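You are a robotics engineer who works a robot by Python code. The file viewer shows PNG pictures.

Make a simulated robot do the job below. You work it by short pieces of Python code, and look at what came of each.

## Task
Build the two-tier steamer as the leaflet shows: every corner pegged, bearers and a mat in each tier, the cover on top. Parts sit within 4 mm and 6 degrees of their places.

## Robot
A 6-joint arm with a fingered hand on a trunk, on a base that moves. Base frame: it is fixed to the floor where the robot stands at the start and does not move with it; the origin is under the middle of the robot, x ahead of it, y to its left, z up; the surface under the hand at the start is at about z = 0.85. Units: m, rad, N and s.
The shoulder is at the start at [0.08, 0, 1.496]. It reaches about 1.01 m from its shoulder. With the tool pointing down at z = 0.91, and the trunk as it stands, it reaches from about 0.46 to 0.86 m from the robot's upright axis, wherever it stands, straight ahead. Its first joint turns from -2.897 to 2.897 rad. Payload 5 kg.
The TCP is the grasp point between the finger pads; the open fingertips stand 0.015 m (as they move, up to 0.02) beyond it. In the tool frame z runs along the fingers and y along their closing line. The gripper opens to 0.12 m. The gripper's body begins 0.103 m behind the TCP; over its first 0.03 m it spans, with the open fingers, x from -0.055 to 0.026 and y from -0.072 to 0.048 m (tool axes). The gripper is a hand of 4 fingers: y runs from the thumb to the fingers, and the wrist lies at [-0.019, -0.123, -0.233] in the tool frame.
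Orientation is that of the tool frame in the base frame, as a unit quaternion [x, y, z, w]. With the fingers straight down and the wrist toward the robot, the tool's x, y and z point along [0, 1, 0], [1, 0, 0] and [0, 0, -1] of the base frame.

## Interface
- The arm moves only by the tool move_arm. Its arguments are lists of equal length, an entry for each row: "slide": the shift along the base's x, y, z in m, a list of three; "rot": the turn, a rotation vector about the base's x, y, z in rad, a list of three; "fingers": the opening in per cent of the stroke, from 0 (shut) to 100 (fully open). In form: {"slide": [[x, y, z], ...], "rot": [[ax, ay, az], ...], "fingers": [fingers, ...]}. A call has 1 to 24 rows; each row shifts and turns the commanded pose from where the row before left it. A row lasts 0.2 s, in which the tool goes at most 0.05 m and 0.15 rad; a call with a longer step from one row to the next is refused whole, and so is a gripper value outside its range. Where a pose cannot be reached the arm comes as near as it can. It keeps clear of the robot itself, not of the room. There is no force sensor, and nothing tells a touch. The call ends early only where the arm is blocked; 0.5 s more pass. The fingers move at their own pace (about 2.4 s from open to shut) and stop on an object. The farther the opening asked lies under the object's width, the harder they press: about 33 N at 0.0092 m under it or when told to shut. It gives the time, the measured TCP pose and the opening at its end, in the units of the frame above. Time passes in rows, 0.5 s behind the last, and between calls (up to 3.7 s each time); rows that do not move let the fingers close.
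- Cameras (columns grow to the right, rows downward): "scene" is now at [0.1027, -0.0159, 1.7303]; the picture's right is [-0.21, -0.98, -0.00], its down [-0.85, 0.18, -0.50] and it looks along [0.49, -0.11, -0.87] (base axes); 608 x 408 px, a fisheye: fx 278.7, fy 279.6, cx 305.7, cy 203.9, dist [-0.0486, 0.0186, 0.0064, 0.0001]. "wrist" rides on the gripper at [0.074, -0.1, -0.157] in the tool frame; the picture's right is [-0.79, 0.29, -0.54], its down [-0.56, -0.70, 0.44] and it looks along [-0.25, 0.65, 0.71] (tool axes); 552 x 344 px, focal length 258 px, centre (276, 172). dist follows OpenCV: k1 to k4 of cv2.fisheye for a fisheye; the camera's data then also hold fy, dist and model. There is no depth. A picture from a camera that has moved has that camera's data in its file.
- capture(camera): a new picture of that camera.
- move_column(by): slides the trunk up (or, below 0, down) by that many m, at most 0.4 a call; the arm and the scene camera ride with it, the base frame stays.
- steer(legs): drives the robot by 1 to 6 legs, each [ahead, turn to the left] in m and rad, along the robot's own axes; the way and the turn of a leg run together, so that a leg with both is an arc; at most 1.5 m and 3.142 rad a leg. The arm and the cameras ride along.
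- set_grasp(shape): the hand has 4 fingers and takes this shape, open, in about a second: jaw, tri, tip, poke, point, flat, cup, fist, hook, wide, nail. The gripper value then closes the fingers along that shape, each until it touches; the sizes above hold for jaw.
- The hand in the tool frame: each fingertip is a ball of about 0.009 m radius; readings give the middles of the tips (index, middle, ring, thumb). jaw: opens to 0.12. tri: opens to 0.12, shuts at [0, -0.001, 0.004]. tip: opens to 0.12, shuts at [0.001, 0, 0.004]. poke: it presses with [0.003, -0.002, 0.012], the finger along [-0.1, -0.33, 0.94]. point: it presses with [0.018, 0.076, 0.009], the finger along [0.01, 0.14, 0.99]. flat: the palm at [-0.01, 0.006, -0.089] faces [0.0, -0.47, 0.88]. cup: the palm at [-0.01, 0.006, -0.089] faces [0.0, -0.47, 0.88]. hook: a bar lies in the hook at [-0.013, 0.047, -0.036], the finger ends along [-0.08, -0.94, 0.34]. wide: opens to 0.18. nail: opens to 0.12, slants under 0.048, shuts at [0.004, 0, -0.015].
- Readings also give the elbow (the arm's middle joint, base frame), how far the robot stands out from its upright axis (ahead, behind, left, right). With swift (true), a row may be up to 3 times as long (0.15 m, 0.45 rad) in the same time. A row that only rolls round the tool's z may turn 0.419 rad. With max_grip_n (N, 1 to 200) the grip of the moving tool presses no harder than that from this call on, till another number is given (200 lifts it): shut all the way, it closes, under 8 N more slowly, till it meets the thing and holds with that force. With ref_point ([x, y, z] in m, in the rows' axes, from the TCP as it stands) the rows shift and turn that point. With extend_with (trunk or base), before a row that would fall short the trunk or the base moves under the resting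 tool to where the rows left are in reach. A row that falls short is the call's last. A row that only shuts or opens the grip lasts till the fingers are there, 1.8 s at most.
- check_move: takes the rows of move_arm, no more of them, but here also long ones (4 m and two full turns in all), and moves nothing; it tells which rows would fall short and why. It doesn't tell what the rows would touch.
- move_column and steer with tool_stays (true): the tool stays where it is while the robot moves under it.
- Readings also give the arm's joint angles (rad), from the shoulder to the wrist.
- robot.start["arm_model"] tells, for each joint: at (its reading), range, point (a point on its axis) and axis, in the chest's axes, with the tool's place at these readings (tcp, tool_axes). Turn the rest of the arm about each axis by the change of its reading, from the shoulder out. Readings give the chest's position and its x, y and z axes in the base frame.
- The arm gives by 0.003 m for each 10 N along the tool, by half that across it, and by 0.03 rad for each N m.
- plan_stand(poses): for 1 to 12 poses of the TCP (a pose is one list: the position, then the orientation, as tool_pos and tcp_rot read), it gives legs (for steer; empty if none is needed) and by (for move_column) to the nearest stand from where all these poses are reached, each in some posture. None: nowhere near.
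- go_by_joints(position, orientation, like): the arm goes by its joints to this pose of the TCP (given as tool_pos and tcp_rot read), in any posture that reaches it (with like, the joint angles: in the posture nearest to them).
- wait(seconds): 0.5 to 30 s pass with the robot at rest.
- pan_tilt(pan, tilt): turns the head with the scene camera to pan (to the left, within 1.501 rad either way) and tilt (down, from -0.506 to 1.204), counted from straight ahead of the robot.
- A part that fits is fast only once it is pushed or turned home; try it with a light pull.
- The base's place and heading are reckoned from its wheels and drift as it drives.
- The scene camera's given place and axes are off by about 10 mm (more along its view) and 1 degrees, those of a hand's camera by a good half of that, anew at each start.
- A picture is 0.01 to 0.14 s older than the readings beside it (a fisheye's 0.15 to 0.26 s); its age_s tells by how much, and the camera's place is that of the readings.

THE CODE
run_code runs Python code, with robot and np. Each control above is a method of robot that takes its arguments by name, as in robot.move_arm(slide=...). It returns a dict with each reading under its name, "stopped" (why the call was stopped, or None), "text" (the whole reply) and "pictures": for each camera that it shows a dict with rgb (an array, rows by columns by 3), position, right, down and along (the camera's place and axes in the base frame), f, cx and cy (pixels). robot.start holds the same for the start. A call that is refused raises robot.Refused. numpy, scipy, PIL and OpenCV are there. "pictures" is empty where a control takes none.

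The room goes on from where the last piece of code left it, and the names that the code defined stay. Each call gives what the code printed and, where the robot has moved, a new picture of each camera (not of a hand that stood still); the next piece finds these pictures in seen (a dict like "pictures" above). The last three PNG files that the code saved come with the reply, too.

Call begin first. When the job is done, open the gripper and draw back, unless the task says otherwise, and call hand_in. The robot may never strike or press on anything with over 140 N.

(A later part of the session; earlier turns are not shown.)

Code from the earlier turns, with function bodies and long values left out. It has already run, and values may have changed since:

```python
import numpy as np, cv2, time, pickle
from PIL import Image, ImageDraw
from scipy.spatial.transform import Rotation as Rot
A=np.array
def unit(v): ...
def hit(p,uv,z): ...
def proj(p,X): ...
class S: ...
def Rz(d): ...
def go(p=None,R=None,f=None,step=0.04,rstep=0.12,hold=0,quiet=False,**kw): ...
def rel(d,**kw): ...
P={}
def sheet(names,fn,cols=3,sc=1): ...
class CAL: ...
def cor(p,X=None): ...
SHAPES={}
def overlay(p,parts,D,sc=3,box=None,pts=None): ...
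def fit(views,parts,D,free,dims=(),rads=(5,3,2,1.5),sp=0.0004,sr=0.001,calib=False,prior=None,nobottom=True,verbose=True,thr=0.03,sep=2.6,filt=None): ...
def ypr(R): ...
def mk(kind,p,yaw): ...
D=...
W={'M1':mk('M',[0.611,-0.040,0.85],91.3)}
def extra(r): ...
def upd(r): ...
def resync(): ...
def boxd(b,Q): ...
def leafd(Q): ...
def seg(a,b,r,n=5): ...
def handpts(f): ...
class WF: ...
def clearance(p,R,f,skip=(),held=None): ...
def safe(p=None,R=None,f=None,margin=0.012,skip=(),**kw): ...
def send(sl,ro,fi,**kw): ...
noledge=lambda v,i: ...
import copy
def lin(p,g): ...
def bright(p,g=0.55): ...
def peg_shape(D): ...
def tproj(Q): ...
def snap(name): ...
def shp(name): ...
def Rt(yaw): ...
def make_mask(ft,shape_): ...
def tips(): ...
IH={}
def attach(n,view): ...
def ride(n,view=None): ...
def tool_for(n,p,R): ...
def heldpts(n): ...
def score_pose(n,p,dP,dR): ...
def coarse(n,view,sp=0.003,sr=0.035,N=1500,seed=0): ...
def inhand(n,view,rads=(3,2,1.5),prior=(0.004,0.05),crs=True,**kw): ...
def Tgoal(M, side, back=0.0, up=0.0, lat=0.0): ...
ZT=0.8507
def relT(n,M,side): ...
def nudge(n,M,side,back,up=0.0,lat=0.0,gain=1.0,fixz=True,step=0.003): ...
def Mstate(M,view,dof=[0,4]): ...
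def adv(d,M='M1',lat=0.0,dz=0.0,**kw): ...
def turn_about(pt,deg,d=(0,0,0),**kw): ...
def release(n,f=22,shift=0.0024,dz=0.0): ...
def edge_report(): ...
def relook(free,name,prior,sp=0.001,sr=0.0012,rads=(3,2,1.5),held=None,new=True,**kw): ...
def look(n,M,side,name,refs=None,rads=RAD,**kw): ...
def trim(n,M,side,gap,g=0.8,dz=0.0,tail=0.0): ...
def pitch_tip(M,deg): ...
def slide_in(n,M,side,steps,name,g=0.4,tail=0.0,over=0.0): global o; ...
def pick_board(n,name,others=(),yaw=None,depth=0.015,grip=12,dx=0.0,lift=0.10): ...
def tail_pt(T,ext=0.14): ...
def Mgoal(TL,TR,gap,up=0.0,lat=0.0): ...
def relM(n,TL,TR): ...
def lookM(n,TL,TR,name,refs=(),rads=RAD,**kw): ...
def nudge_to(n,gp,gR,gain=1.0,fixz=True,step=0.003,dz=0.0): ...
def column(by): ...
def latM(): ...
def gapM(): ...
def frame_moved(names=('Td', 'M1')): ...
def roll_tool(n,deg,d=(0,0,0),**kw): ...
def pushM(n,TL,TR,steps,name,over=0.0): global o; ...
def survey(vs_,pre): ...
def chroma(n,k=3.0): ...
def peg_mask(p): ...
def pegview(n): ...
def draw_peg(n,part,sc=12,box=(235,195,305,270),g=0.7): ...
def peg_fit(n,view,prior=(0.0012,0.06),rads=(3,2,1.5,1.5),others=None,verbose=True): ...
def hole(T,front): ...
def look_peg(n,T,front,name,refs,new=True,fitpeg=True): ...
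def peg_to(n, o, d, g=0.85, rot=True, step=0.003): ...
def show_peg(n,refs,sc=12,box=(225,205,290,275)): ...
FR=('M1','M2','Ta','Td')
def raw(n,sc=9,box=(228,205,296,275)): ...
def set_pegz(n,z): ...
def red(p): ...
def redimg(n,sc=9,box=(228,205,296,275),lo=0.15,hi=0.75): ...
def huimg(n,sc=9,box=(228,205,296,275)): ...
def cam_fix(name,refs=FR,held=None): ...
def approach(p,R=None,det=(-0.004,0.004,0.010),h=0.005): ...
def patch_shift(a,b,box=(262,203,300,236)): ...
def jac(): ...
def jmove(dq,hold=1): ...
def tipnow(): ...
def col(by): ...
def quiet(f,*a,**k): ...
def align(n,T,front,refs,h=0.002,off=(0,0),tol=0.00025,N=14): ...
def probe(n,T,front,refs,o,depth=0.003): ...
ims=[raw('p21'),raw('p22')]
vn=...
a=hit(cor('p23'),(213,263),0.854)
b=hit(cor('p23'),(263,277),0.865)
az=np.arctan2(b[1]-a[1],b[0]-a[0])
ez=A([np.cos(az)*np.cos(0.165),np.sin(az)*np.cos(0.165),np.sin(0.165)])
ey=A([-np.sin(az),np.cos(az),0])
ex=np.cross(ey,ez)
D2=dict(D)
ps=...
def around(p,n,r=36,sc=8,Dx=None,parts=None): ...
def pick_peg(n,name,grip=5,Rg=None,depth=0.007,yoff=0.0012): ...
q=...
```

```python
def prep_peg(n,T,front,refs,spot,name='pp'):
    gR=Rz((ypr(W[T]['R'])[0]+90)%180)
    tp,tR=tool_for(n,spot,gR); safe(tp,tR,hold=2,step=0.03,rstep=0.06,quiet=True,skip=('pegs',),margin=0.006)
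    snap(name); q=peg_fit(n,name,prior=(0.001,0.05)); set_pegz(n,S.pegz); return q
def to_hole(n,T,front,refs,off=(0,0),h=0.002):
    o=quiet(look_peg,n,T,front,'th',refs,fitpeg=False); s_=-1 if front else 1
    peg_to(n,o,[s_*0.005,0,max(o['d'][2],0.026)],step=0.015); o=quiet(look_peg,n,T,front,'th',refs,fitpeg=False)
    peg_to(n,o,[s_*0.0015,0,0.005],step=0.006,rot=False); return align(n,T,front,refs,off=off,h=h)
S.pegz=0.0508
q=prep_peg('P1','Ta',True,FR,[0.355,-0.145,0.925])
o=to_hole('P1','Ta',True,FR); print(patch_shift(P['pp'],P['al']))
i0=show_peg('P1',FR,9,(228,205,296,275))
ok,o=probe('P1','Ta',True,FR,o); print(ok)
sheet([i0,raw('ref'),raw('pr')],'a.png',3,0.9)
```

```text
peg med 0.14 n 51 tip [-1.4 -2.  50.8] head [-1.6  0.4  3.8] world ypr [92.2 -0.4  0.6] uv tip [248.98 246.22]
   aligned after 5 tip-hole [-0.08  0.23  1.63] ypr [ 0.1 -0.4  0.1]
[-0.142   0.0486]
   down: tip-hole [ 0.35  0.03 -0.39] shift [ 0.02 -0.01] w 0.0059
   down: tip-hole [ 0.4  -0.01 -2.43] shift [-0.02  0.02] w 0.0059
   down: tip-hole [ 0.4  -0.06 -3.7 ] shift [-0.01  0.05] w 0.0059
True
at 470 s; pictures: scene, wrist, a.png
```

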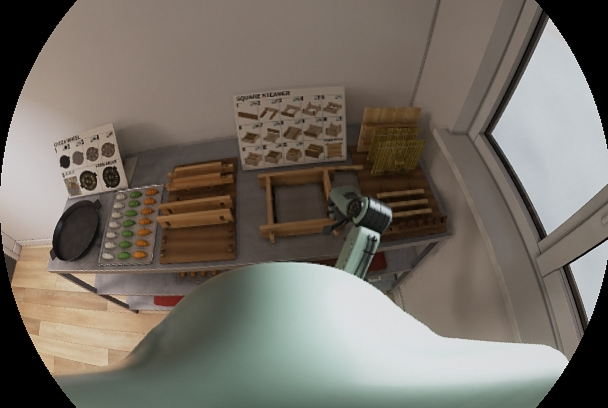

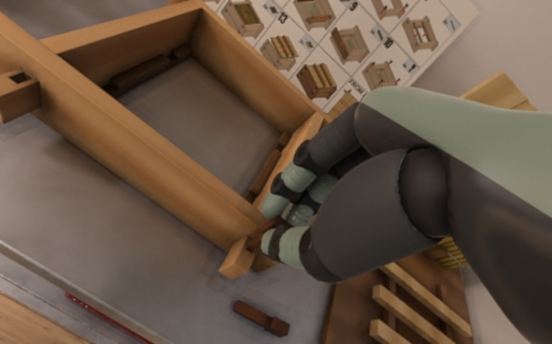

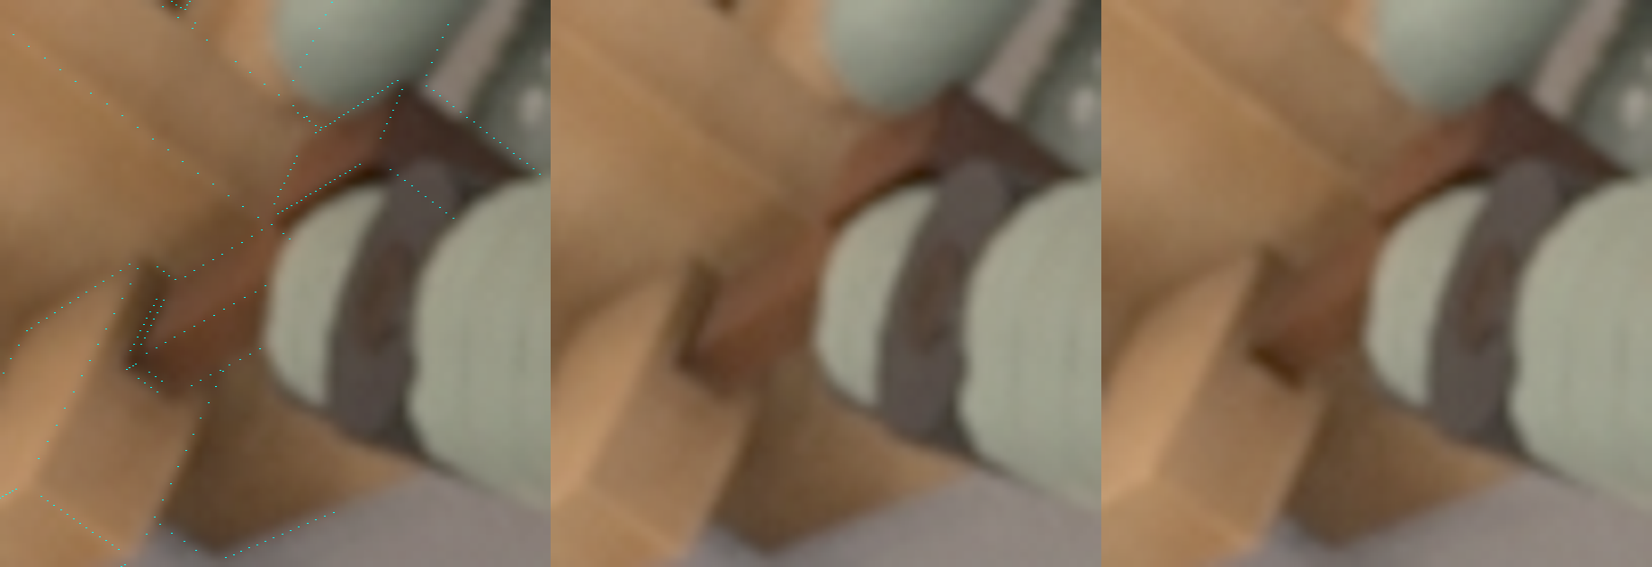

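```python
def sink(n,T,front,refs,o,target=-0.015):
    while o['d'][2]>target+0.0012:
        col(max(-0.004,target-o['d'][2])); o=quiet(look_peg,n,T,front,'pr',refs,fitpeg=False); s_=patch_shift(P['ref'],P['pr'])
        print('   sink: tip-hole',np.round(o['d']*1e3,2),'shift',np.round(s_,2),'lowest tip over board %.1f'%((tips()[[0,1,3],2].min()-0.009-W[T]['p'][2]-0.07)*1e3))
        if np.linalg.norm(s_)>1.5: print('   resisting'); break
    return o
o=sink('P1','Ta',True,FR,o)
send([[0,0,0]]*3,[[0,0,0]]*3,[18]*3); IH.pop('P1'); snap('r0')
rel([0,0,0.03],step=0.01,hold=1); snap('r1')
def seated(T,front): return dict(kind='P',p=hole(T,front)-[0,0,0.036],R=Rz((ypr(W[T]['R'])[0]+90)%180))
W['P1']=seated('Ta',True)
safe(S.cp+[0,-0.06,0],hold=2,quiet=True); snap('r2')
sheet([raw('r0'),raw('r1'),around(cor('r2'),'P1',35,9,parts={k:W[k] for k in FR+('P1',)})[:630,:612]],'a.png',3,0.9)
```

```text
sink: tip-hole [ 0.42 -0.01 -7.87] shift [-0.07  0.1 ] lowest tip over board 10.4
   sink: tip-hole [  0.46  -0.16 -11.73] shift [-0.12  0.1 ] lowest tip over board 5.8
   sink: tip-hole [  0.27  -0.01 -15.24] shift [-0.1   0.11] lowest tip over board 2.6
t 475.1 p [ 0.3963 -0.15    0.9665] err mm [ 2.   0.8 -1.6] rot err deg [ 0.29 -0.03 -0.  ] w 0.0196
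at 476 s; pictures: scene, wrist, a.png
```

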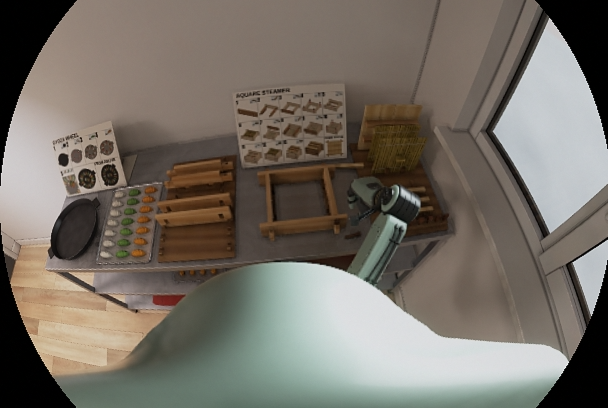

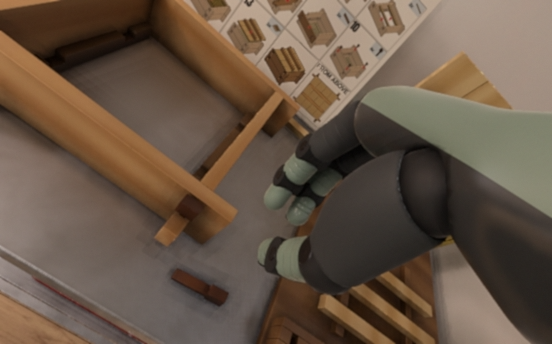

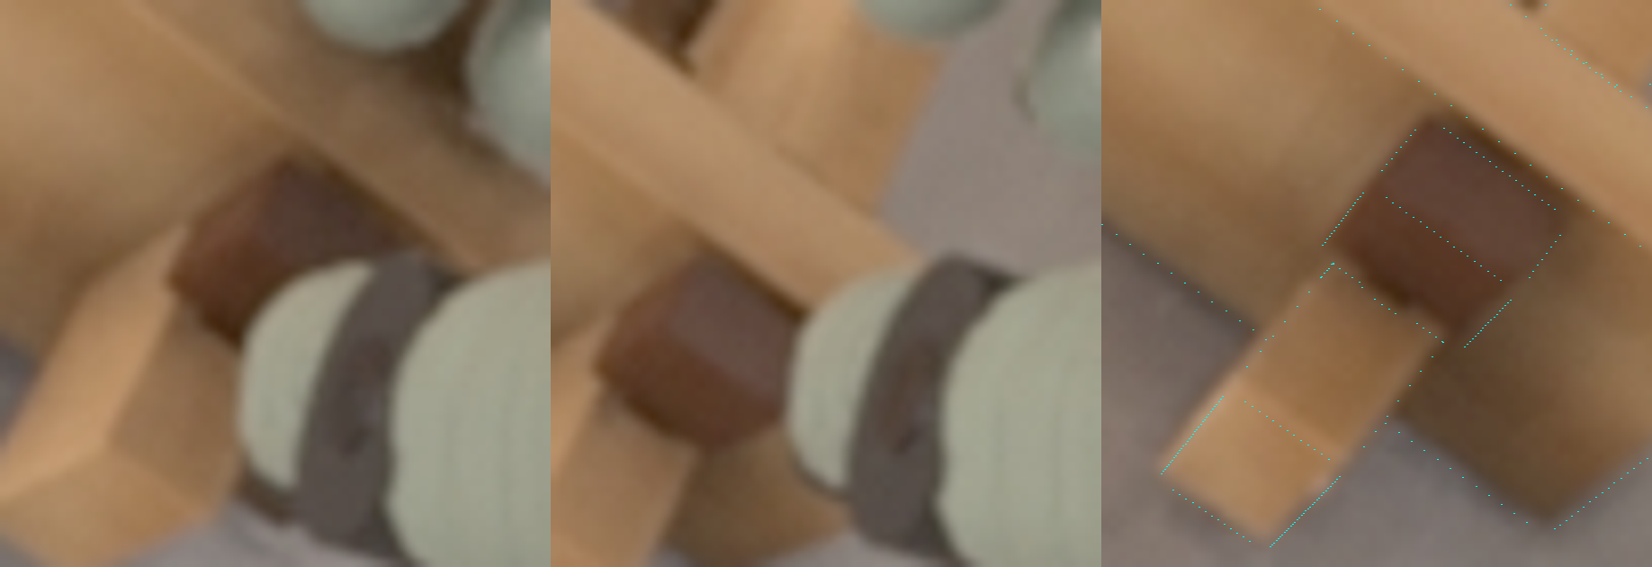

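```python
def chest(): return S.r['chest position'][2]
def set_chest(z):
    if abs(z-chest())>0.004: column(z-chest())
set_chest(1.45)
safe([0.37,-0.33,0.975],Rt(1.42),quiet=True)
pick_peg('P2','q'); S.pegz-=0.0003
safe([0.36,-0.2,0.99],quiet=True,skip=('pegs',))
q=prep_peg('P2','Td',True,FR,[0.35,0.06,0.93])
q=prep_peg('P2','Td',True,FR,[0.35,0.06,0.925]); i0=draw_peg(q,{'P2':W['P2']},9,(228,205,296,275))
o=to_hole('P2','Td',True,FR); print(patch_shift(P['pp'],P['al']))
i1=show_peg('P2',FR,9,(228,205,296,275))
ok,o=probe('P2','Td',True,FR,o); print(ok)
sheet([i0,i1,raw('pr')],'a.png',3,0.9)
```

```text
chest [-0.1193, -0.0007, 1.448] elbow [0.0237, -0.0533, 1.048]
t 477.9 p [ 0.3971 -0.2105  0.9675] err mm [ 2.8  0.3 -0.6] rot err deg [ 0.05 -0.13 -0.01] w 0.0197
   at grasp err [ 1.1 -0.   0.1]
   w 0.0048 [ 0.0123  0.0106  0.0047 -0.0118  0.011   0.0048 -0.0005 -0.0127  0.004 ] tip in hand [-0.9 -3.1 51.6]
   peg med 0.48 n 51 tip [-0.5 -1.3 51.1] head [-0.4 -0.3  4.1] world ypr [90.   0.  -1.6] uv tip [248.2  245.17]
   peg med 0.61 n 60 tip [-0.8 -0.7 51. ] head [-0.8 -0.6  4. ] world ypr [90.8 -0.3 -1.4] uv tip [248.77 244.63]
   aligned after 2 tip-hole [0.19 0.11 2.82] ypr [-0.2 -0.1 -0.4]
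[ 0.0579 -0.1368]
   down: tip-hole [ 0.47 -0.05  0.35] shift [-0.01 -0.06] w 0.0041
   down: tip-hole [-0.49 -0.03 -1.85] shift [0.16 0.53] w 0.0033
   down: tip-hole [ 0.71  0.03 -2.35] shift [0.32 1.12] w 0.0033
False
at 499 s; pictures: scene, wrist, a.png
```

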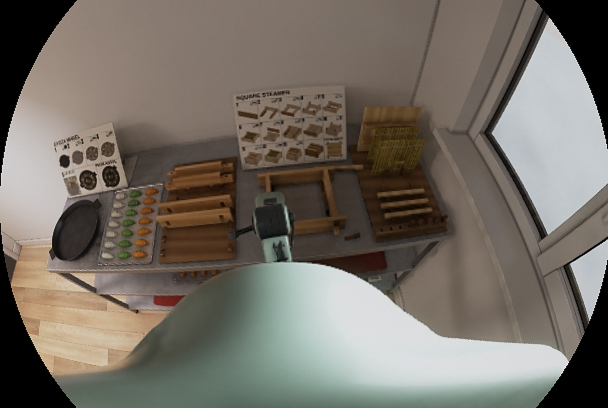

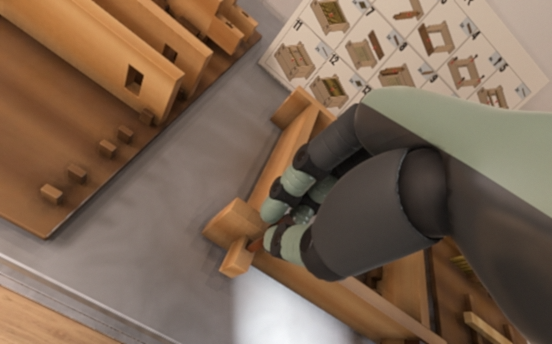

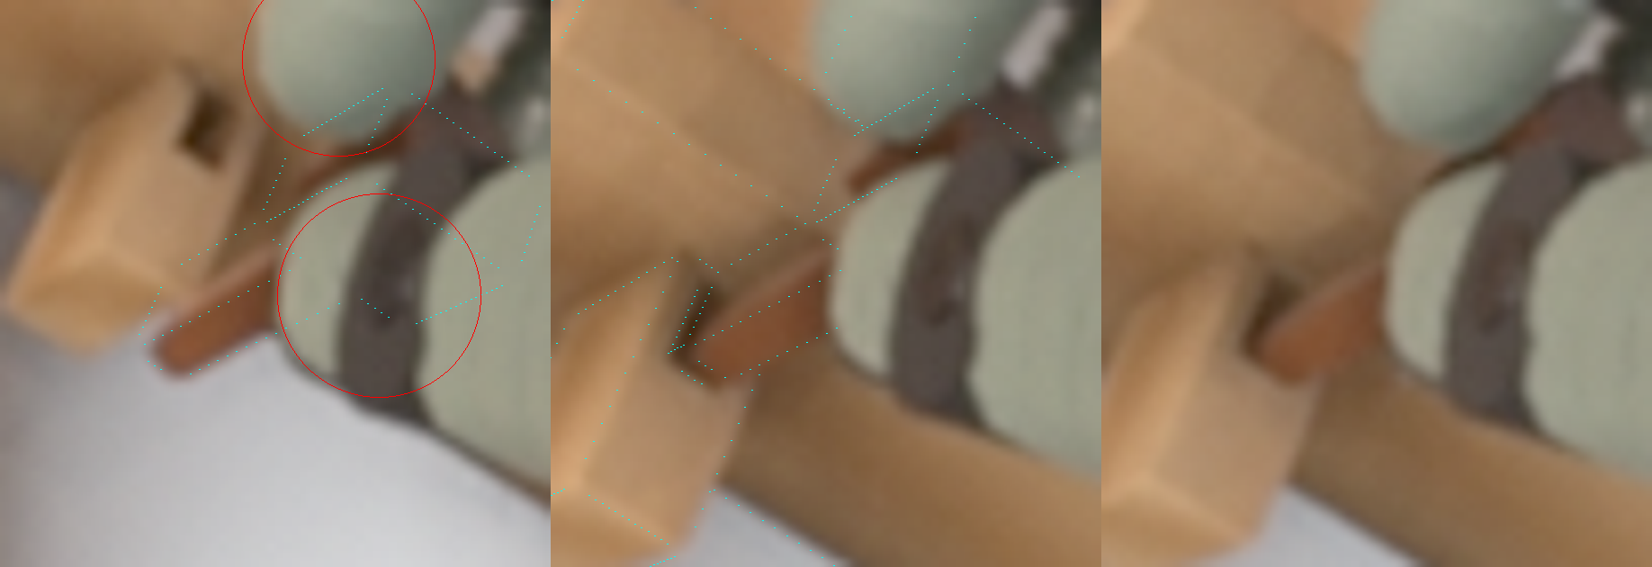

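```python
col(0.005); rel([-0.004,0,0.002],step=0.003,quiet=True); rel([-0.022,0.022,0],step=0.008,hold=1); snap('s0'); print(S.ft[[0,1,3]].ravel())
def peg_search(n,view,yaws=range(-60,61,10),verbose=True):
    ih0=copy.deepcopy(IH[n]); best=None; pv=pegview(view)
    for y in yaws:
        IH[n]=(ih0[0].copy(),ih0[1]@Rz(y)); ride(n,view)
        if fit([pv],{n:W[n]},D,{n:'all'},rads=(4,2.5,1.5,1.5),sp=1e-6,sr=1e-6,nobottom=False,prior={n:(0.0015,0.12)},sep=1.6,verbose=False) is None: continue
        sc=(np.exp(-(fit.e/0.35)**2)).sum(); attach(n,view)
        if verbose: print(y,round(sc,1),len(fit.e),np.round(ypr(W[n]['R']),1),np.round(IH[n][0]*1e3,1))
        if best is None or sc>best[0]: best=(sc,copy.deepcopy(IH[n]))
    IH[n]=best[1]; ride(n,view); return pv
pv=peg_search('P2','s0')
sheet([raw('qb',9),raw('qc',9),raw('s0'),draw_peg(pv,{'P2':W['P2']},9,(228,205,296,275))],'a.png',4,0.72)
```

```text
t 501.4 p [0.3628 0.0811 0.9545] err mm [-1.7  1.3 -0.2] rot err deg [ 0.08 -0.29  0.15] w 0.0029
[ 0.0113  0.0072  0.0038 -0.0111  0.0111  0.0043 -0.0001 -0.0121  0.0031]
-60 25.7 49 [20.   1.4  2.3] [-0.9 -1.2 51.5]
-50 23.0 50 [22.3  0.8  1.6] [-1.  -1.1 51.5]
-40 16.8 34 [45.5  2.4 -0.4] [-2.7 -1.9 51.3]
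-30 19.2 50 [60.6  3.6 -1.2] [-3.2 -2.8 51.1]
-20 22.0 42 [77.4  0.  -0. ] [-1.3 -1.4 51.5]
-10 21.9 42 [78.5 -0.   0.1] [-1.2 -1.4 51.6]
0 22.5 54 [89.7 -1.3 -0.9] [-0.6 -0.4 51.3]
10 18.2 42 [101.2   1.8  -3.8] [-1.5  0.6 50.5]
20 16.6 32 [113.2   3.1  -1.7] [-2.4  1.  50.3]
30 14.0 36 [130.8   0.4  -1. ] [-2.2  0.1 50.4]
40 22.0 45 [140.7  -0.2   1. ] [-2.3 -0.1 51. ]
50 22.4 44 [142.5  -0.4   1.4] [-2.2 -0.3 50.8]
60 20.5 45 [152.5  -1.2   3. ] [-2.1 -0.4 51. ]
at 501 s; pictures: scene, wrist, a.png
```

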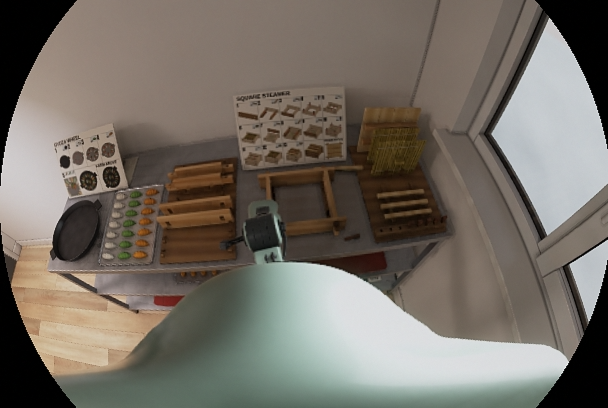

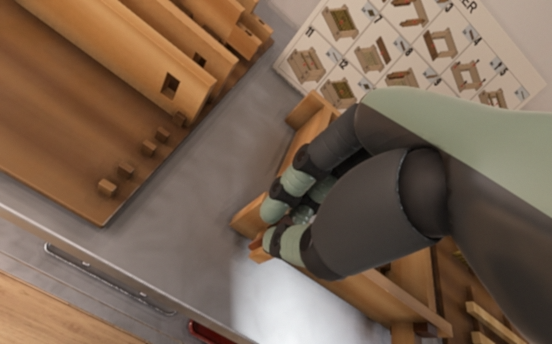

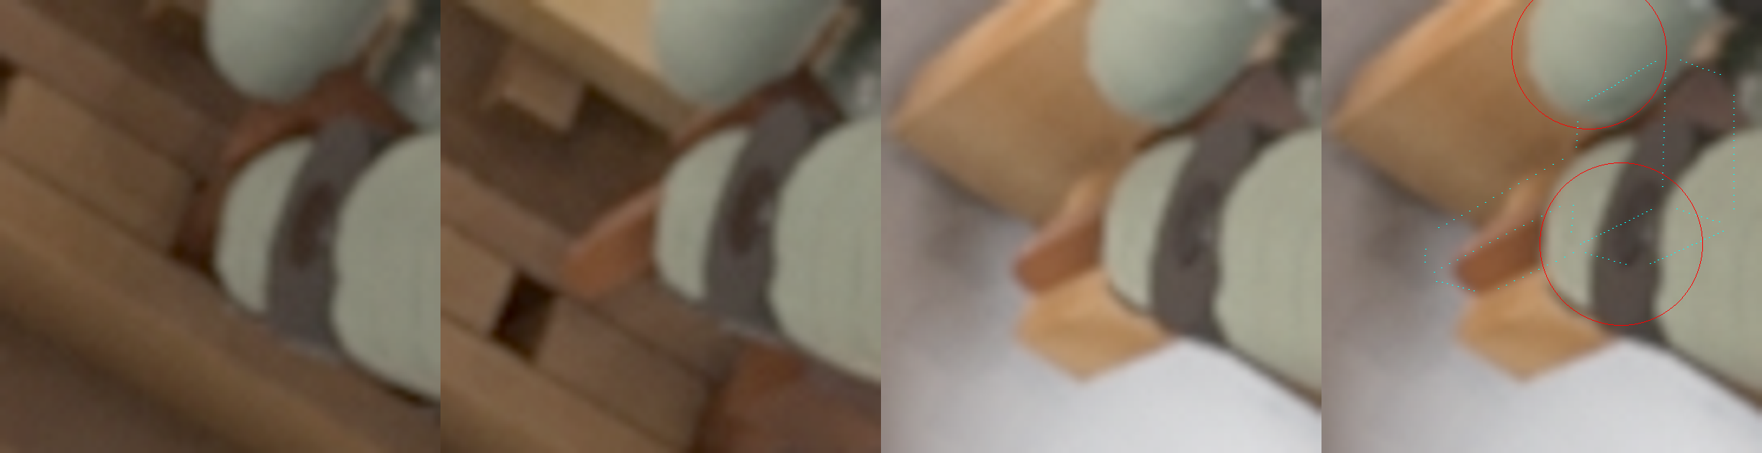

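```python
Rg=Rz(36)@S.cR
safe([0.345,0.11,0.955],Rg,step=0.01,rstep=0.06,hold=2,margin=0.005); snap('s1'); print(S.ft[[0,1,3]].ravel())
IH['P2']=(A([-0.002,-0.002,0.0513]),S.cR.T@Rz(91.5))
pv=peg_search('P2','s1',yaws=range(-24,25,8))
a=P['s1']['rgb'].copy(); a[P['s1']['hm']]//=2
sheet([raw('s1',12),draw_peg(pv,{'P2':W['P2']},12,(228,205,296,275))],'a.png',2,1)
```

```text
t 504.1 p [0.3441 0.1098 0.9549] err mm [-0.9 -0.2 -0.1] rot err deg [-0.05  0.02 -0.27] w 0.0022
[ 0.0113  0.0072  0.0038 -0.0111  0.0111  0.0043 -0.0001 -0.0121  0.0031]
-24 15.1 38 [77.2  3.8  1.3] [-5.2 -1.7 49.9]
-16 22.1 37 [85.1 -1.5 -6. ] [-4.3 -0.3 49.8]
-8 28.8 44 [90.5 -0.9 -6.2] [-4.1 -0.1 49.9]
0 29.0 45 [91.2 -0.8 -6.1] [-4.1 -0.  50. ]
8 28.1 46 [92.1 -0.6 -6.1] [-4.1  0.  50. ]
16 26.3 44 [93.2 -0.5 -6. ] [-4.1  0.1 50. ]
24 13.5 40 [121.    0.   -3.3] [-1.8  0.9 50. ]
at 504 s; pictures: scene, wrist, a.png
```

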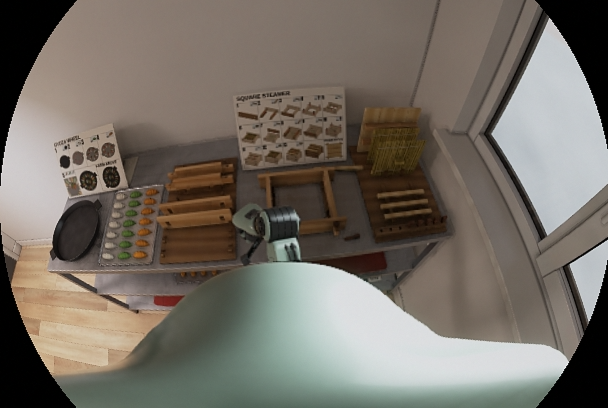

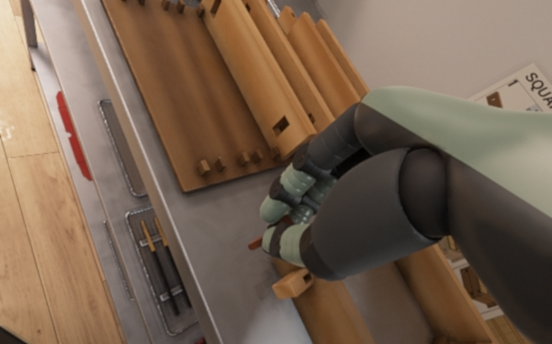

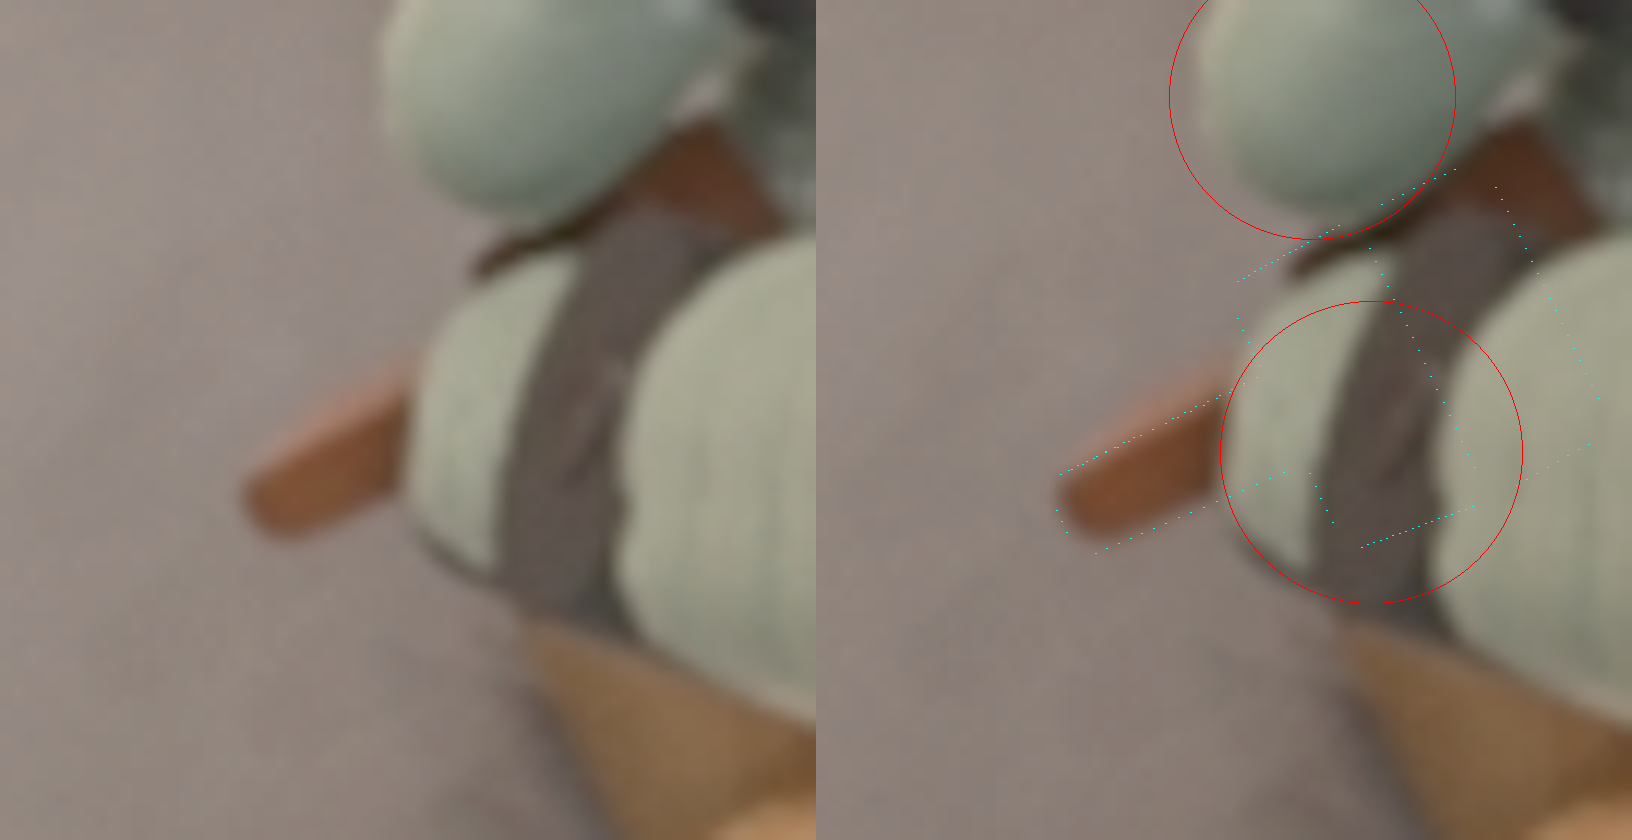

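```python
import inspect
snap('s2')
print(S.cp,ypr(S.cR),S.w,S.ft)
q=cor('s2')
im=Image.fromarray(bright(q,0.7)['rgb'] if isinstance(bright(q,0.7),dict) else bright(q,0.7))
box=(225,190,315,275)
c=im.crop(box).resize(((box[2]-box[0])*11,(box[3]-box[1])*11),Image.BICUBIC)
c.save('a.png')
im.resize((1104,688),Image.BICUBIC).save('b.png')
print(IH['P2'][0],ypr(W['P2']['R']))
print(D)
print(SHAPES['P'](D) if callable(SHAPES['P']) else SHAPES['P'])
```

```text
[0.345 0.11  0.955] [129.3382   0.0798 179.6432] 0.0022 [[ 0.0113  0.0072  0.0038]
 [-0.0111  0.0111  0.0043]
 [-0.0335 -0.0077 -0.0732]
 [-0.0001 -0.0121  0.0031]]
[-0.0041 -0.      0.05  ] [91.2371 -0.7784 -6.1343]
{'ML': 0.28, 'Mt': 0.014, 'H': 0.07, 'c': 0.105, 'mw': 0.015, 'mh': 0.031, 'mz': 0.035, 'TL': 0.196, 'Tt': 0.014, 'tl': 0.042, 'tw': 0.014, 'th': 0.03, 'tz': 0.035, 'h0': 0.0145, 'h1': 0.0255, 'hw': 0.007, 'LL': 0.18, 'Ld': 0.012, 'Lz0': 0.0, 'Lz1': 0.0188, 'nc': 0.05, 'nw': 0.017, 'nz': 0.01, 'BL': 0.194, 'Bw': 0.016, 'Bh': 0.011, 'Pw': 0.018, 'Pt': 0.01, 'Ph': 0.018, 'PL': 0.054, 'Sw': 0.006, 'St': 0.01, 'sH': 0.02, 'bev': 0.00015}
([array([[-0.009, -0.005,  0.036],
       [ 0.009,  0.005,  0.054]]), array([[-0.003, -0.005,  0.   ],
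       [ 0.003,  0.005,  0.036]])], [])
at 504 s; pictures: a.png, b.png
```

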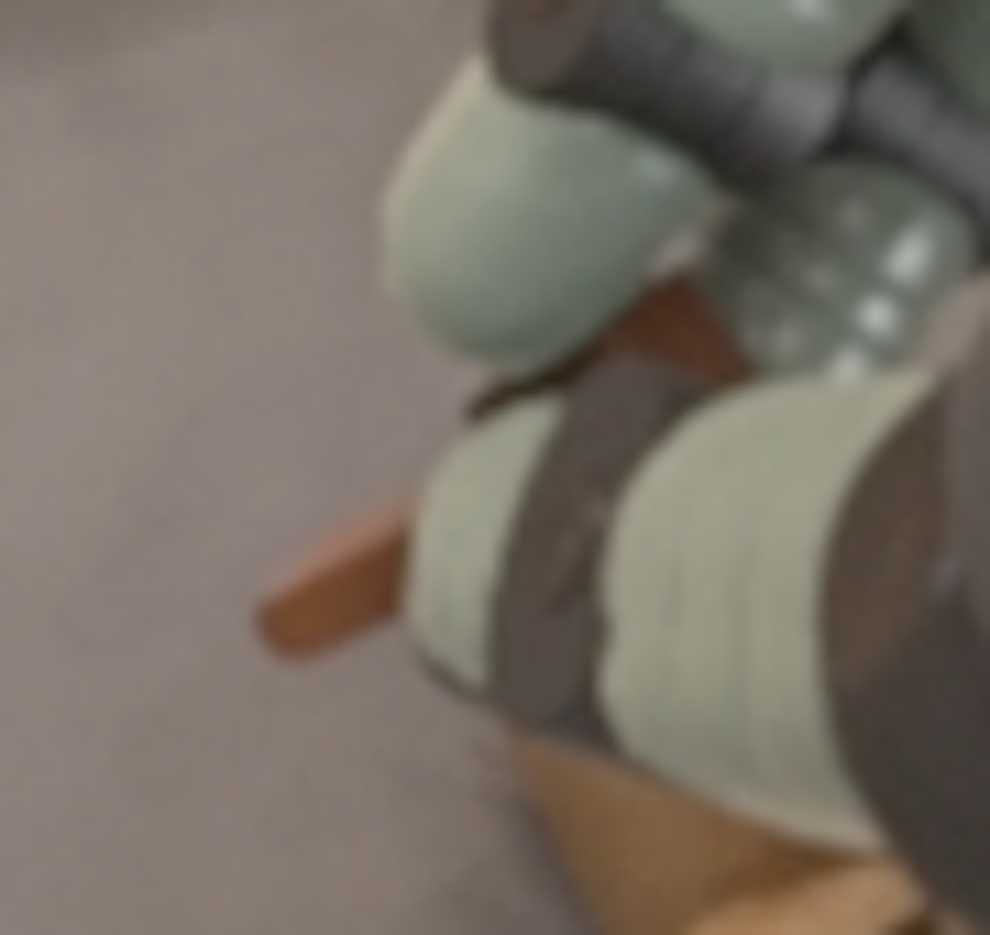

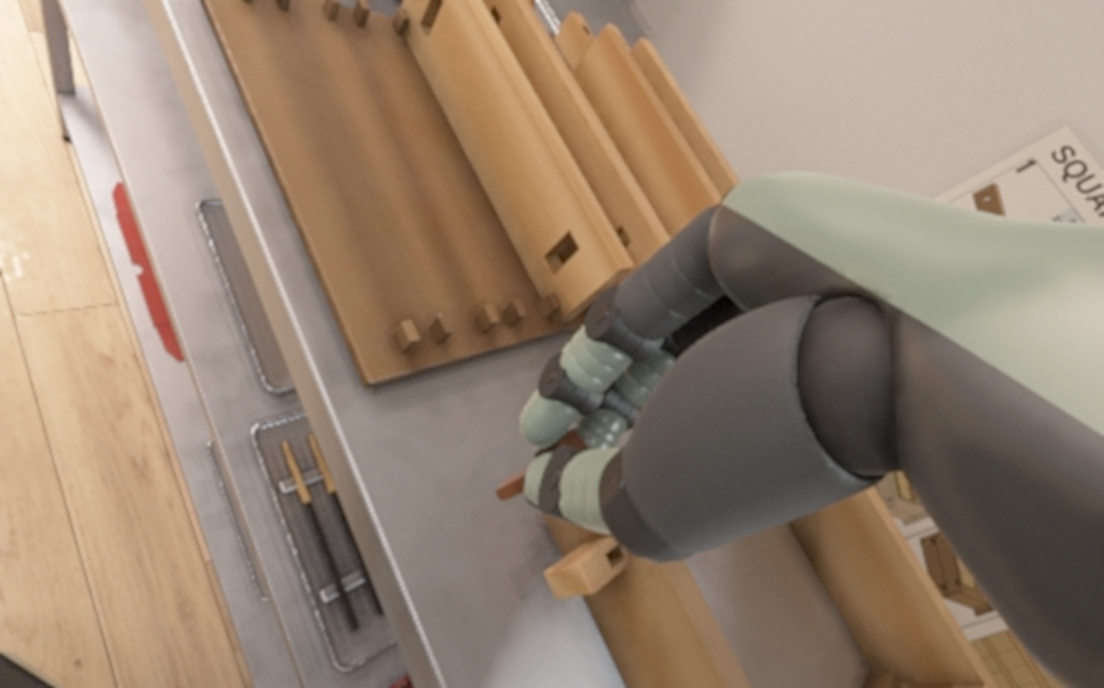

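```python
print([k for k in P.keys()][-60:])
for k in P:
    p=P[k]
    if 'ft' in p and p['ft'] is not None and abs(p['ft'][3][1])<0.016 and p['ft'][2][2]<-0.03:
        print(k,np.round(p['ft'][[0,1,3]].ravel()*1e3,1))
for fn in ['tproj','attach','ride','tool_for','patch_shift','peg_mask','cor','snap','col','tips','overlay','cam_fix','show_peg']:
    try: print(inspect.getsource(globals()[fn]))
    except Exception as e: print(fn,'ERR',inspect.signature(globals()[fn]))
```

```text
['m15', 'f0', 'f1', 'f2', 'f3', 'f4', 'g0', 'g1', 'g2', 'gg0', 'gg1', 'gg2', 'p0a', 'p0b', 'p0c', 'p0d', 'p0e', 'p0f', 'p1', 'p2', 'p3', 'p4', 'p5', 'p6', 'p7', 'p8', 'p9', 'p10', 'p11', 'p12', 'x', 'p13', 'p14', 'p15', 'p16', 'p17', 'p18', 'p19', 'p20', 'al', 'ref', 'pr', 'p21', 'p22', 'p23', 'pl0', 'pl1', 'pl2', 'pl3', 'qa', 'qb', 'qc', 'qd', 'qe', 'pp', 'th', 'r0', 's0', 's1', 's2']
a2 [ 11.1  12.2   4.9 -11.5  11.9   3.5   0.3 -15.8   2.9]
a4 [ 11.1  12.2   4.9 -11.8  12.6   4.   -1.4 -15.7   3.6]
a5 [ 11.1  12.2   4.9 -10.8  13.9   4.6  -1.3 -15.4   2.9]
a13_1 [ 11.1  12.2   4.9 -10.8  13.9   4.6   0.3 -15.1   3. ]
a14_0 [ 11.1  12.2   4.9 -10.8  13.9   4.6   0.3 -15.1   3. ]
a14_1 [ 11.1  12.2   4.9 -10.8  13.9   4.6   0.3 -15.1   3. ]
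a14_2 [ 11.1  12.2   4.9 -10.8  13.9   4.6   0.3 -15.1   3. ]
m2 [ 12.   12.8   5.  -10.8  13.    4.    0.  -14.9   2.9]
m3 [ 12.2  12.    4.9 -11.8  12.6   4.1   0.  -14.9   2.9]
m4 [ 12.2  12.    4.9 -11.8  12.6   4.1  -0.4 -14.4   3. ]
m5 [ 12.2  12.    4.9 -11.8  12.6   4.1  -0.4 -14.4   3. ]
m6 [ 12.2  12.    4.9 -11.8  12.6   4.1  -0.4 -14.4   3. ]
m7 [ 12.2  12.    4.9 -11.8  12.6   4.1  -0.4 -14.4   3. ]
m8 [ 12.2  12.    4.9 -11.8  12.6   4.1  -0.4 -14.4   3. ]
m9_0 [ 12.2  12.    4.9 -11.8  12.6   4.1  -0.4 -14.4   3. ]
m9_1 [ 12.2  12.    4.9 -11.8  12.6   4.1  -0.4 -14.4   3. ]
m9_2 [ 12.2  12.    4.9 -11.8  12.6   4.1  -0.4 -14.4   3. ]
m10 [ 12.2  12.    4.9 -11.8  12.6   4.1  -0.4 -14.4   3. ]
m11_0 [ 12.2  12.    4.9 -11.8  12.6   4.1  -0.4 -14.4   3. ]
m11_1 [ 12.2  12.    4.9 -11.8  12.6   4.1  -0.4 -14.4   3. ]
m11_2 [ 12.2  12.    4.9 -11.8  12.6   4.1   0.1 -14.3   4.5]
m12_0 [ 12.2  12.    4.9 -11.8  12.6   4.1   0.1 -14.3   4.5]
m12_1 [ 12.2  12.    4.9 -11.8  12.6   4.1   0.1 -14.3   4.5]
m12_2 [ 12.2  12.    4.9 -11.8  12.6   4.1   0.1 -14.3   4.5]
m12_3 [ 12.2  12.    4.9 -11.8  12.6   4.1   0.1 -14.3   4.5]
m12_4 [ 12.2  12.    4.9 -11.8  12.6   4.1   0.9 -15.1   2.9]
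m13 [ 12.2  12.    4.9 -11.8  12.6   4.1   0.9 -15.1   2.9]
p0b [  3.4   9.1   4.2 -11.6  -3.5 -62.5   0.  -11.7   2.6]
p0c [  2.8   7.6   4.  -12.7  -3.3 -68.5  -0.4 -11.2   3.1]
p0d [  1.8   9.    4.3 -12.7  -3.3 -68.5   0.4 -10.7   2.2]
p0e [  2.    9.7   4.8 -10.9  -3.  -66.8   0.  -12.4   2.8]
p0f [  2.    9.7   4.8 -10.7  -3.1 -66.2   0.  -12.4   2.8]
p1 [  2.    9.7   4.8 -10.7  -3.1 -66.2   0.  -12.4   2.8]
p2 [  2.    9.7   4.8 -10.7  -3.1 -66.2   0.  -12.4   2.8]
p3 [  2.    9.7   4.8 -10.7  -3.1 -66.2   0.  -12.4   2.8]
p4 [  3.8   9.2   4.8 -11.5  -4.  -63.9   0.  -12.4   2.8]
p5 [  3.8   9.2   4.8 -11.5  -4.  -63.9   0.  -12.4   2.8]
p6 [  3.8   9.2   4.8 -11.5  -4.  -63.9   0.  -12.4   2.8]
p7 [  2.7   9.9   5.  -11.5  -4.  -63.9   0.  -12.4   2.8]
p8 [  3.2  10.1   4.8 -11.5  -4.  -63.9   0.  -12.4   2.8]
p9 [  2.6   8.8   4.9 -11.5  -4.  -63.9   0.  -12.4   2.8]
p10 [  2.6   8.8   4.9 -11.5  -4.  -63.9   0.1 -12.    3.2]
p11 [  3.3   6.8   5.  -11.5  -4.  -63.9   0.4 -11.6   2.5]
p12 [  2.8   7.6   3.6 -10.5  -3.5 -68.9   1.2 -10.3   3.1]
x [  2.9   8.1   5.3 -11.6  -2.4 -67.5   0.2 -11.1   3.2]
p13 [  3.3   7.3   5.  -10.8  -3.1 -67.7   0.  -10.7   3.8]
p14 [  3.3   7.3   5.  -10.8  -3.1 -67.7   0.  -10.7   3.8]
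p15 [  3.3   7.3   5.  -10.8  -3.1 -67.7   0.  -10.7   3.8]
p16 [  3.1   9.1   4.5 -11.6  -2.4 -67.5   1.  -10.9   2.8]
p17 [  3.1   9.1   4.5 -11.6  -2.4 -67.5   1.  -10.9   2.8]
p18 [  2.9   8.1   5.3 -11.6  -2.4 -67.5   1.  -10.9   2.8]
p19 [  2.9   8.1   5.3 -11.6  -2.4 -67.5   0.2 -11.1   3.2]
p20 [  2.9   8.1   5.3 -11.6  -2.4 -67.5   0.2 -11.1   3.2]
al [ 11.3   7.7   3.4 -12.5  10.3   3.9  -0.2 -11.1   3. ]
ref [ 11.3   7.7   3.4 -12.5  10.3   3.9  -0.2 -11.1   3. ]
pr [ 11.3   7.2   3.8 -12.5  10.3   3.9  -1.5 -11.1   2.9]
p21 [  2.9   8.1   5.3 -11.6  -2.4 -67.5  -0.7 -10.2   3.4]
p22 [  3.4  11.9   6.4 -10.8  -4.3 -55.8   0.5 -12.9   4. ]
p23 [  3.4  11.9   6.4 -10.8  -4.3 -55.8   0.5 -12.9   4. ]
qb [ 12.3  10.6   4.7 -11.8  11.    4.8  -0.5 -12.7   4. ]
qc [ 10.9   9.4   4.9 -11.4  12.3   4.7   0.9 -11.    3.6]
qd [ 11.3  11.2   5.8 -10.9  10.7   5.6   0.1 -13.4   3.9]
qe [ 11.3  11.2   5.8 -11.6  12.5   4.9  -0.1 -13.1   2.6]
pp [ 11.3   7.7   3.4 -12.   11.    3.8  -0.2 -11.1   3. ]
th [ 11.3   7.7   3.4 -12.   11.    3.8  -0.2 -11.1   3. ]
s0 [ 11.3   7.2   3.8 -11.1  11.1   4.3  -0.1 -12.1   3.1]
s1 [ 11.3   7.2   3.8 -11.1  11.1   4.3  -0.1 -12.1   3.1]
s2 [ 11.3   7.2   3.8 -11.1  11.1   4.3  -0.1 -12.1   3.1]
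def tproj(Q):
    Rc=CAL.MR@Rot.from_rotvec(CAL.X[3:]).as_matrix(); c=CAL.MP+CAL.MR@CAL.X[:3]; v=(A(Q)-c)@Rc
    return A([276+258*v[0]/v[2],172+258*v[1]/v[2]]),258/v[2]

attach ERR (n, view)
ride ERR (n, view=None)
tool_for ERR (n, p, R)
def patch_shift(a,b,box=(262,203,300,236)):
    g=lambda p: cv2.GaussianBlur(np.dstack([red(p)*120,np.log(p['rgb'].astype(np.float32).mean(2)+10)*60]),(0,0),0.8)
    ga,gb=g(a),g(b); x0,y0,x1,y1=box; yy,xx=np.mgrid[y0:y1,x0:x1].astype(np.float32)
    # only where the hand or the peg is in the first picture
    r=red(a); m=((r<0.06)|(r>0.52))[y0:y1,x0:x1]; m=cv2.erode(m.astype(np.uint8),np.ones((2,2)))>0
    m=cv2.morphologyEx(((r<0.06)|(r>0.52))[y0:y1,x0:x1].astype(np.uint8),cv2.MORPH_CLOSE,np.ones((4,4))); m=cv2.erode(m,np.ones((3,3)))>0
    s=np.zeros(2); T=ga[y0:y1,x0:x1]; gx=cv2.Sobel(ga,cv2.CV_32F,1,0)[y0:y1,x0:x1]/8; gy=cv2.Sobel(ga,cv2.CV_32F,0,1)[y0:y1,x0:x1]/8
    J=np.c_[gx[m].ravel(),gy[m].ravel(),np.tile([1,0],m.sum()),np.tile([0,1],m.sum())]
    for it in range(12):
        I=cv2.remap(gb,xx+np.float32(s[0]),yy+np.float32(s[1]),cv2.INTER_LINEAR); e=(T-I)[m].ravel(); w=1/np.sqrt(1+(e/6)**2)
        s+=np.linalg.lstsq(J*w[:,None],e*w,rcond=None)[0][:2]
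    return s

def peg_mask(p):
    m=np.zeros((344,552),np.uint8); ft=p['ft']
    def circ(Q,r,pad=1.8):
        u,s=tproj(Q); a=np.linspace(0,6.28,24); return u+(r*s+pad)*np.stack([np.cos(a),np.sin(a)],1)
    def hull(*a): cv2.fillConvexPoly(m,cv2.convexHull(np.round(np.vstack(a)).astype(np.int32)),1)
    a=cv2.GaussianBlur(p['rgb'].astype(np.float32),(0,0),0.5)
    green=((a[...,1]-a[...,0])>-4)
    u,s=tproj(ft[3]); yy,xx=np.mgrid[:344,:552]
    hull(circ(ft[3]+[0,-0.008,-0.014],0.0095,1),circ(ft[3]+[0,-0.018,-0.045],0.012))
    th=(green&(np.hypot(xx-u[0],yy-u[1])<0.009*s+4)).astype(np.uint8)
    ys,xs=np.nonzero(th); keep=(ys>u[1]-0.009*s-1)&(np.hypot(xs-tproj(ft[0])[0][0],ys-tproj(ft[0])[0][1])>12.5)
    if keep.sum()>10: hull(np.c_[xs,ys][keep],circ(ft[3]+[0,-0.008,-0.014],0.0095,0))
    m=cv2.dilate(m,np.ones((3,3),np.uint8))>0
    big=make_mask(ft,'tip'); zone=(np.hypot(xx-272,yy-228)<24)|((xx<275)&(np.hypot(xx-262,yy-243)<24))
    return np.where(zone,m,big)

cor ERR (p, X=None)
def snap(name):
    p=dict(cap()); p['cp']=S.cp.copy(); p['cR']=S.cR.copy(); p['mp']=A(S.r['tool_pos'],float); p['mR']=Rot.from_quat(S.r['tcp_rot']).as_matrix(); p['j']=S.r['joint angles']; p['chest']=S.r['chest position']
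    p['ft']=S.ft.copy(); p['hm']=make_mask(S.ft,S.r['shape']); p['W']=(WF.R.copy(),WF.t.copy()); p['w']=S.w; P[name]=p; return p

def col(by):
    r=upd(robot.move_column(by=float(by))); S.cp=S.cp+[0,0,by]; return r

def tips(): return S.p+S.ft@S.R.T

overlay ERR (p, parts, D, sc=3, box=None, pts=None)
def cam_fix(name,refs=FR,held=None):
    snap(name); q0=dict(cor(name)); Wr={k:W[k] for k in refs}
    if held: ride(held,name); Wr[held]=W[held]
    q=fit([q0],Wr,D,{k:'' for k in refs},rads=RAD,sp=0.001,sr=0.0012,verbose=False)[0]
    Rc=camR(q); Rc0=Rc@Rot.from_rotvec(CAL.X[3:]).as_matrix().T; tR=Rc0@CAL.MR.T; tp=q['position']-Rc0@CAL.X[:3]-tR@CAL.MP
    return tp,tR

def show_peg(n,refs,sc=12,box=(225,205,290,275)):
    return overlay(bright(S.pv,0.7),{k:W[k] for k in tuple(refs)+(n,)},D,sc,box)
at 504 s; pictures: none, as the robot has not moved
```

```python
from scipy.optimize import least_squares
from scipy.ndimage import gaussian_filter
def tprojN(Q):
    Rc=CAL.MR@Rot.from_rotvec(CAL.X[3:]).as_matrix(); c=CAL.MP+CAL.MR@CAL.X[:3]; v=(np.atleast_2d(Q)-c)@Rc
    return np.c_[276+258*v[:,0]/v[:,2],172+258*v[:,1]/v[:,2]]
def polycov(uv,xx,yy,soft=0.12):
    # coverage of a convex polygon, smooth
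    a=0; n=len(uv); ar=sum(uv[i,0]*uv[(i+1)%n,1]-uv[i,1]*uv[(i+1)%n,0] for i in range(n)); s=np.sign(ar); m=np.ones_like(xx)
    for i in range(n):
        p,q=uv[i],uv[(i+1)%n]; e=q-p; L=np.hypot(*e)+1e-9; d=s*(e[0]*(yy-p[1])-e[1]*(xx-p[0]))/L
        m=m*np.clip(0.5+d/(2*soft),0,1)
    return m
def shaft_faces(p,R):
    cam=CAL.MP+CAL.MR@CAL.X[:3]; a,b,h=D['Sw']/2,D['St']/2,0.036; F=[]
    for nrm,c in [((1,0,0),[(a,-b),(a,b)]),((-1,0,0),[(-a,-b),(-a,b)]),((0,1,0),[(-a,b),(a,b)]),((0,-1,0),[(-a,-b),(a,-b)])]:
        V=A([[*c[0],0],[*c[1],0],[*c[1],h],[*c[0],h]])@R.T+p
        F.append((tprojN(V),(R@A(nrm,float))@(cam-V[0])>0,abs(nrm[0])))
    return F
def rc_shaft(name,ih,free=(0,1,2,3,4),verbose=True,sig=None,pri=(0.002,0.002,20,3,3),extra=None):
    p=P[name]; rgb=p['rgb'].astype(float); u0=tprojN(ih[0])[0]; x0,y0=int(u0[0])-9,int(u0[1])-19; x1,y1=x0+29,y0+28; K=4
    yy,xx=np.mgrid[y0*K:y1*K,x0*K:x1*K].astype(float); xx=(xx+0.5)/K-0.5; yy=(yy+0.5)/K-0.5
    Y,X=np.mgrid[y0:y1,x0:x1]; I=(rgb[y0:y1,x0:x1]/255)**2.2
    a=cv2.GaussianBlur(p['rgb'].astype(np.float32),(0,0),0.6); green=cv2.dilate(((a[...,1]-a[...,0])>-4).astype(np.uint8),np.ones((5,5),np.uint8))>0
    ut,st=tproj(p['ft'][3]); bad=(green&(np.hypot(*(np.mgrid[:344,:552][::-1]-ut[:,None,None]))<0.009*st+7))[y0:y1,x0:x1]
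    def pose(x): return ih[0]+[x[0]*1e-3,x[1]*1e-3,0], Rot.from_rotvec(np.radians([x[3],x[4],0])).as_matrix()@Rz(x[2])@ih[1]
    def layers(x):
        pp,R=pose(x); L=[np.zeros_like(xx),np.zeros_like(xx)]
        for uv,vis,k in shaft_faces(pp,R):
            if vis: L[k]+=polycov(uv,xx,yy)
        s=(x[5] if sig is None else sig)*K
        return [gaussian_filter(l,abs(s),mode='nearest').reshape(y1-y0,K,x1-x0,K).mean((1,3)) for l in L]
    x=A([0,0,0,0,0,0.7],float); l=layers(x); use=(cv2.dilate(((l[0]+l[1])>0.3).astype(np.uint8),np.ones((9,9),np.uint8))>0)&~bad
    ax=tprojN(A([ih[0],ih[0]+ih[1][:,2]*0.03])); e=unit(ax[1]-ax[0]); t=((X-ax[0,0])*e[0]+(Y-ax[0,1])*e[1])/10; tt=(-(X-ax[0,0])*e[1]+(Y-ax[0,1])*e[0])/10
    use&=t<1.7
    def res(x,out=False):
        l=layers(x); b=1-l[0]-l[1]; M=np.stack([l[0],l[0]*t,l[1],l[1]*t,b,b*t,b*tt],-1)[use]
        c=np.linalg.solve(M.T@M+np.diag([1e-6,1e-2,1e-6,0.3,1e-6,1e-3,1e-3]),M.T@I[use]); r=(np.clip(M@c,1e-3,9)**(1/2.2)-I[use]**(1/2.2))*255
        if out: return M@c,r,c
        return np.r_[r.ravel()/2.5,x[0]/pri[0]/1e3,x[1]/pri[1]/1e3,x[2]/pri[2],x[3]/pri[3],x[4]/pri[4],(x[5]-0.7)/0.3]
    s=least_squares(res,x,diff_step=None,x_scale=[0.2,0.2,2,1,1,0.1],loss='soft_l1',jac=lambda x: np.stack([(res(x+np.eye(6)[i]*h)-res(x-np.eye(6)[i]*h))/(2*h) for i,h in enumerate([.03,.03,.3,.2,.2,.02])],1),max_nfev=25)
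    m,r,c=res(s.x,True); sd=np.sqrt(np.diag(np.linalg.inv(s.jac.T@s.jac))); pp,R=pose(s.x)
    if verbose: print(name,'rms %.2f'%r.std(),'tip',np.round(pp*1e3,2),'twist %.1f'%np.degrees(np.arctan2(R[1,0],R[0,0])),'axis',np.round(np.degrees(-R[:2,2]),1),'blur %.2f'%s.x[5],'sd',np.round(sd,2))
    J=I.copy(); J[use]=m; rc_shaft.im=np.hstack([I,J,np.where(use[...,None],I,0)]); rc_shaft.rms=r.std()
    return pp,R
def ih_nom(tw,tip=(0,0,0.0508)): return (A(tip,float),Rz(tw)@np.diag([1.,-1,-1]))
ims=[]
for nm,tw in [('qb',0),('qc',0),('qd',0),('qe',0),('pp',20),('s0',20),('s1',20),('s2',20)]:
    best=None
    for tx in (-0.003,0,0.003):
        r=rc_shaft(nm,ih_nom(tw,(tx,0,0.0508)),verbose=False)
        if best is None or rc_shaft.rms<best[0]: best=(rc_shaft.rms,r)
    r=rc_shaft(nm,best[1]); ims.append(rc_shaft.im)
im=np.vstack([np.hstack(ims[i:i+2]) for i in range(0,8,2)]); Image.fromarray((np.clip(im*1.8,0,1)**(1/2.2)*255).astype(np.uint8)).resize((im.shape[1]*7,im.shape[0]*7),Image.NEAREST).save('a.png')
```

```text
qb rms 3.71 tip [-5.13  6.69 50.8 ] twist -8.4 axis [-13.2  16.8] blur 2.12 sd [0.38 0.17 2.41 0.55 1.15 0.17]
qc rms 6.21 tip [-3.55  1.23 50.8 ] twist 28.5 axis [-6.1  5.4] blur 0.91 sd [0.08 0.09 0.94 1.46 0.96 0.03]
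qd rms 8.31 tip [  7.13 -13.57  50.8 ] twist 16.6 axis [ 19.6 -30.1] blur 0.98 sd [1.99 2.75 0.6  7.3  5.52 0.04]
qe rms 9.13 tip [ 3.98 -9.38 50.8 ] twist 13.9 axis [-0.2 -2. ] blur 0.90 sd [0.11 0.12 0.68 2.6  1.98 0.03]
pp rms 14.73 tip [-1.39 -0.56 50.8 ] twist -8.4 axis [-6.6  0.2] blur 0.40 sd [0.03 0.02 0.29 0.09 0.06 0.02]
s0 rms 9.60 tip [-4.26  1.58 50.8 ] twist 15.2 axis [-7.4  6. ] blur 0.55 sd [0.05 0.03 0.47 0.32 0.24 0.02]
s1 rms 2.87 tip [-4.    1.35 50.8 ] twist 24.4 axis [-6.1  7.1] blur 0.76 sd [0.04 0.03 0.4  0.34 0.28 0.02]
s2 rms 2.78 tip [-3.98  1.35 50.8 ] twist 24.5 axis [-6.   7.1] blur 0.77 sd [0.04 0.03 0.42 0.4  0.33 0.02]
at 504 s; pictures: a.png
```

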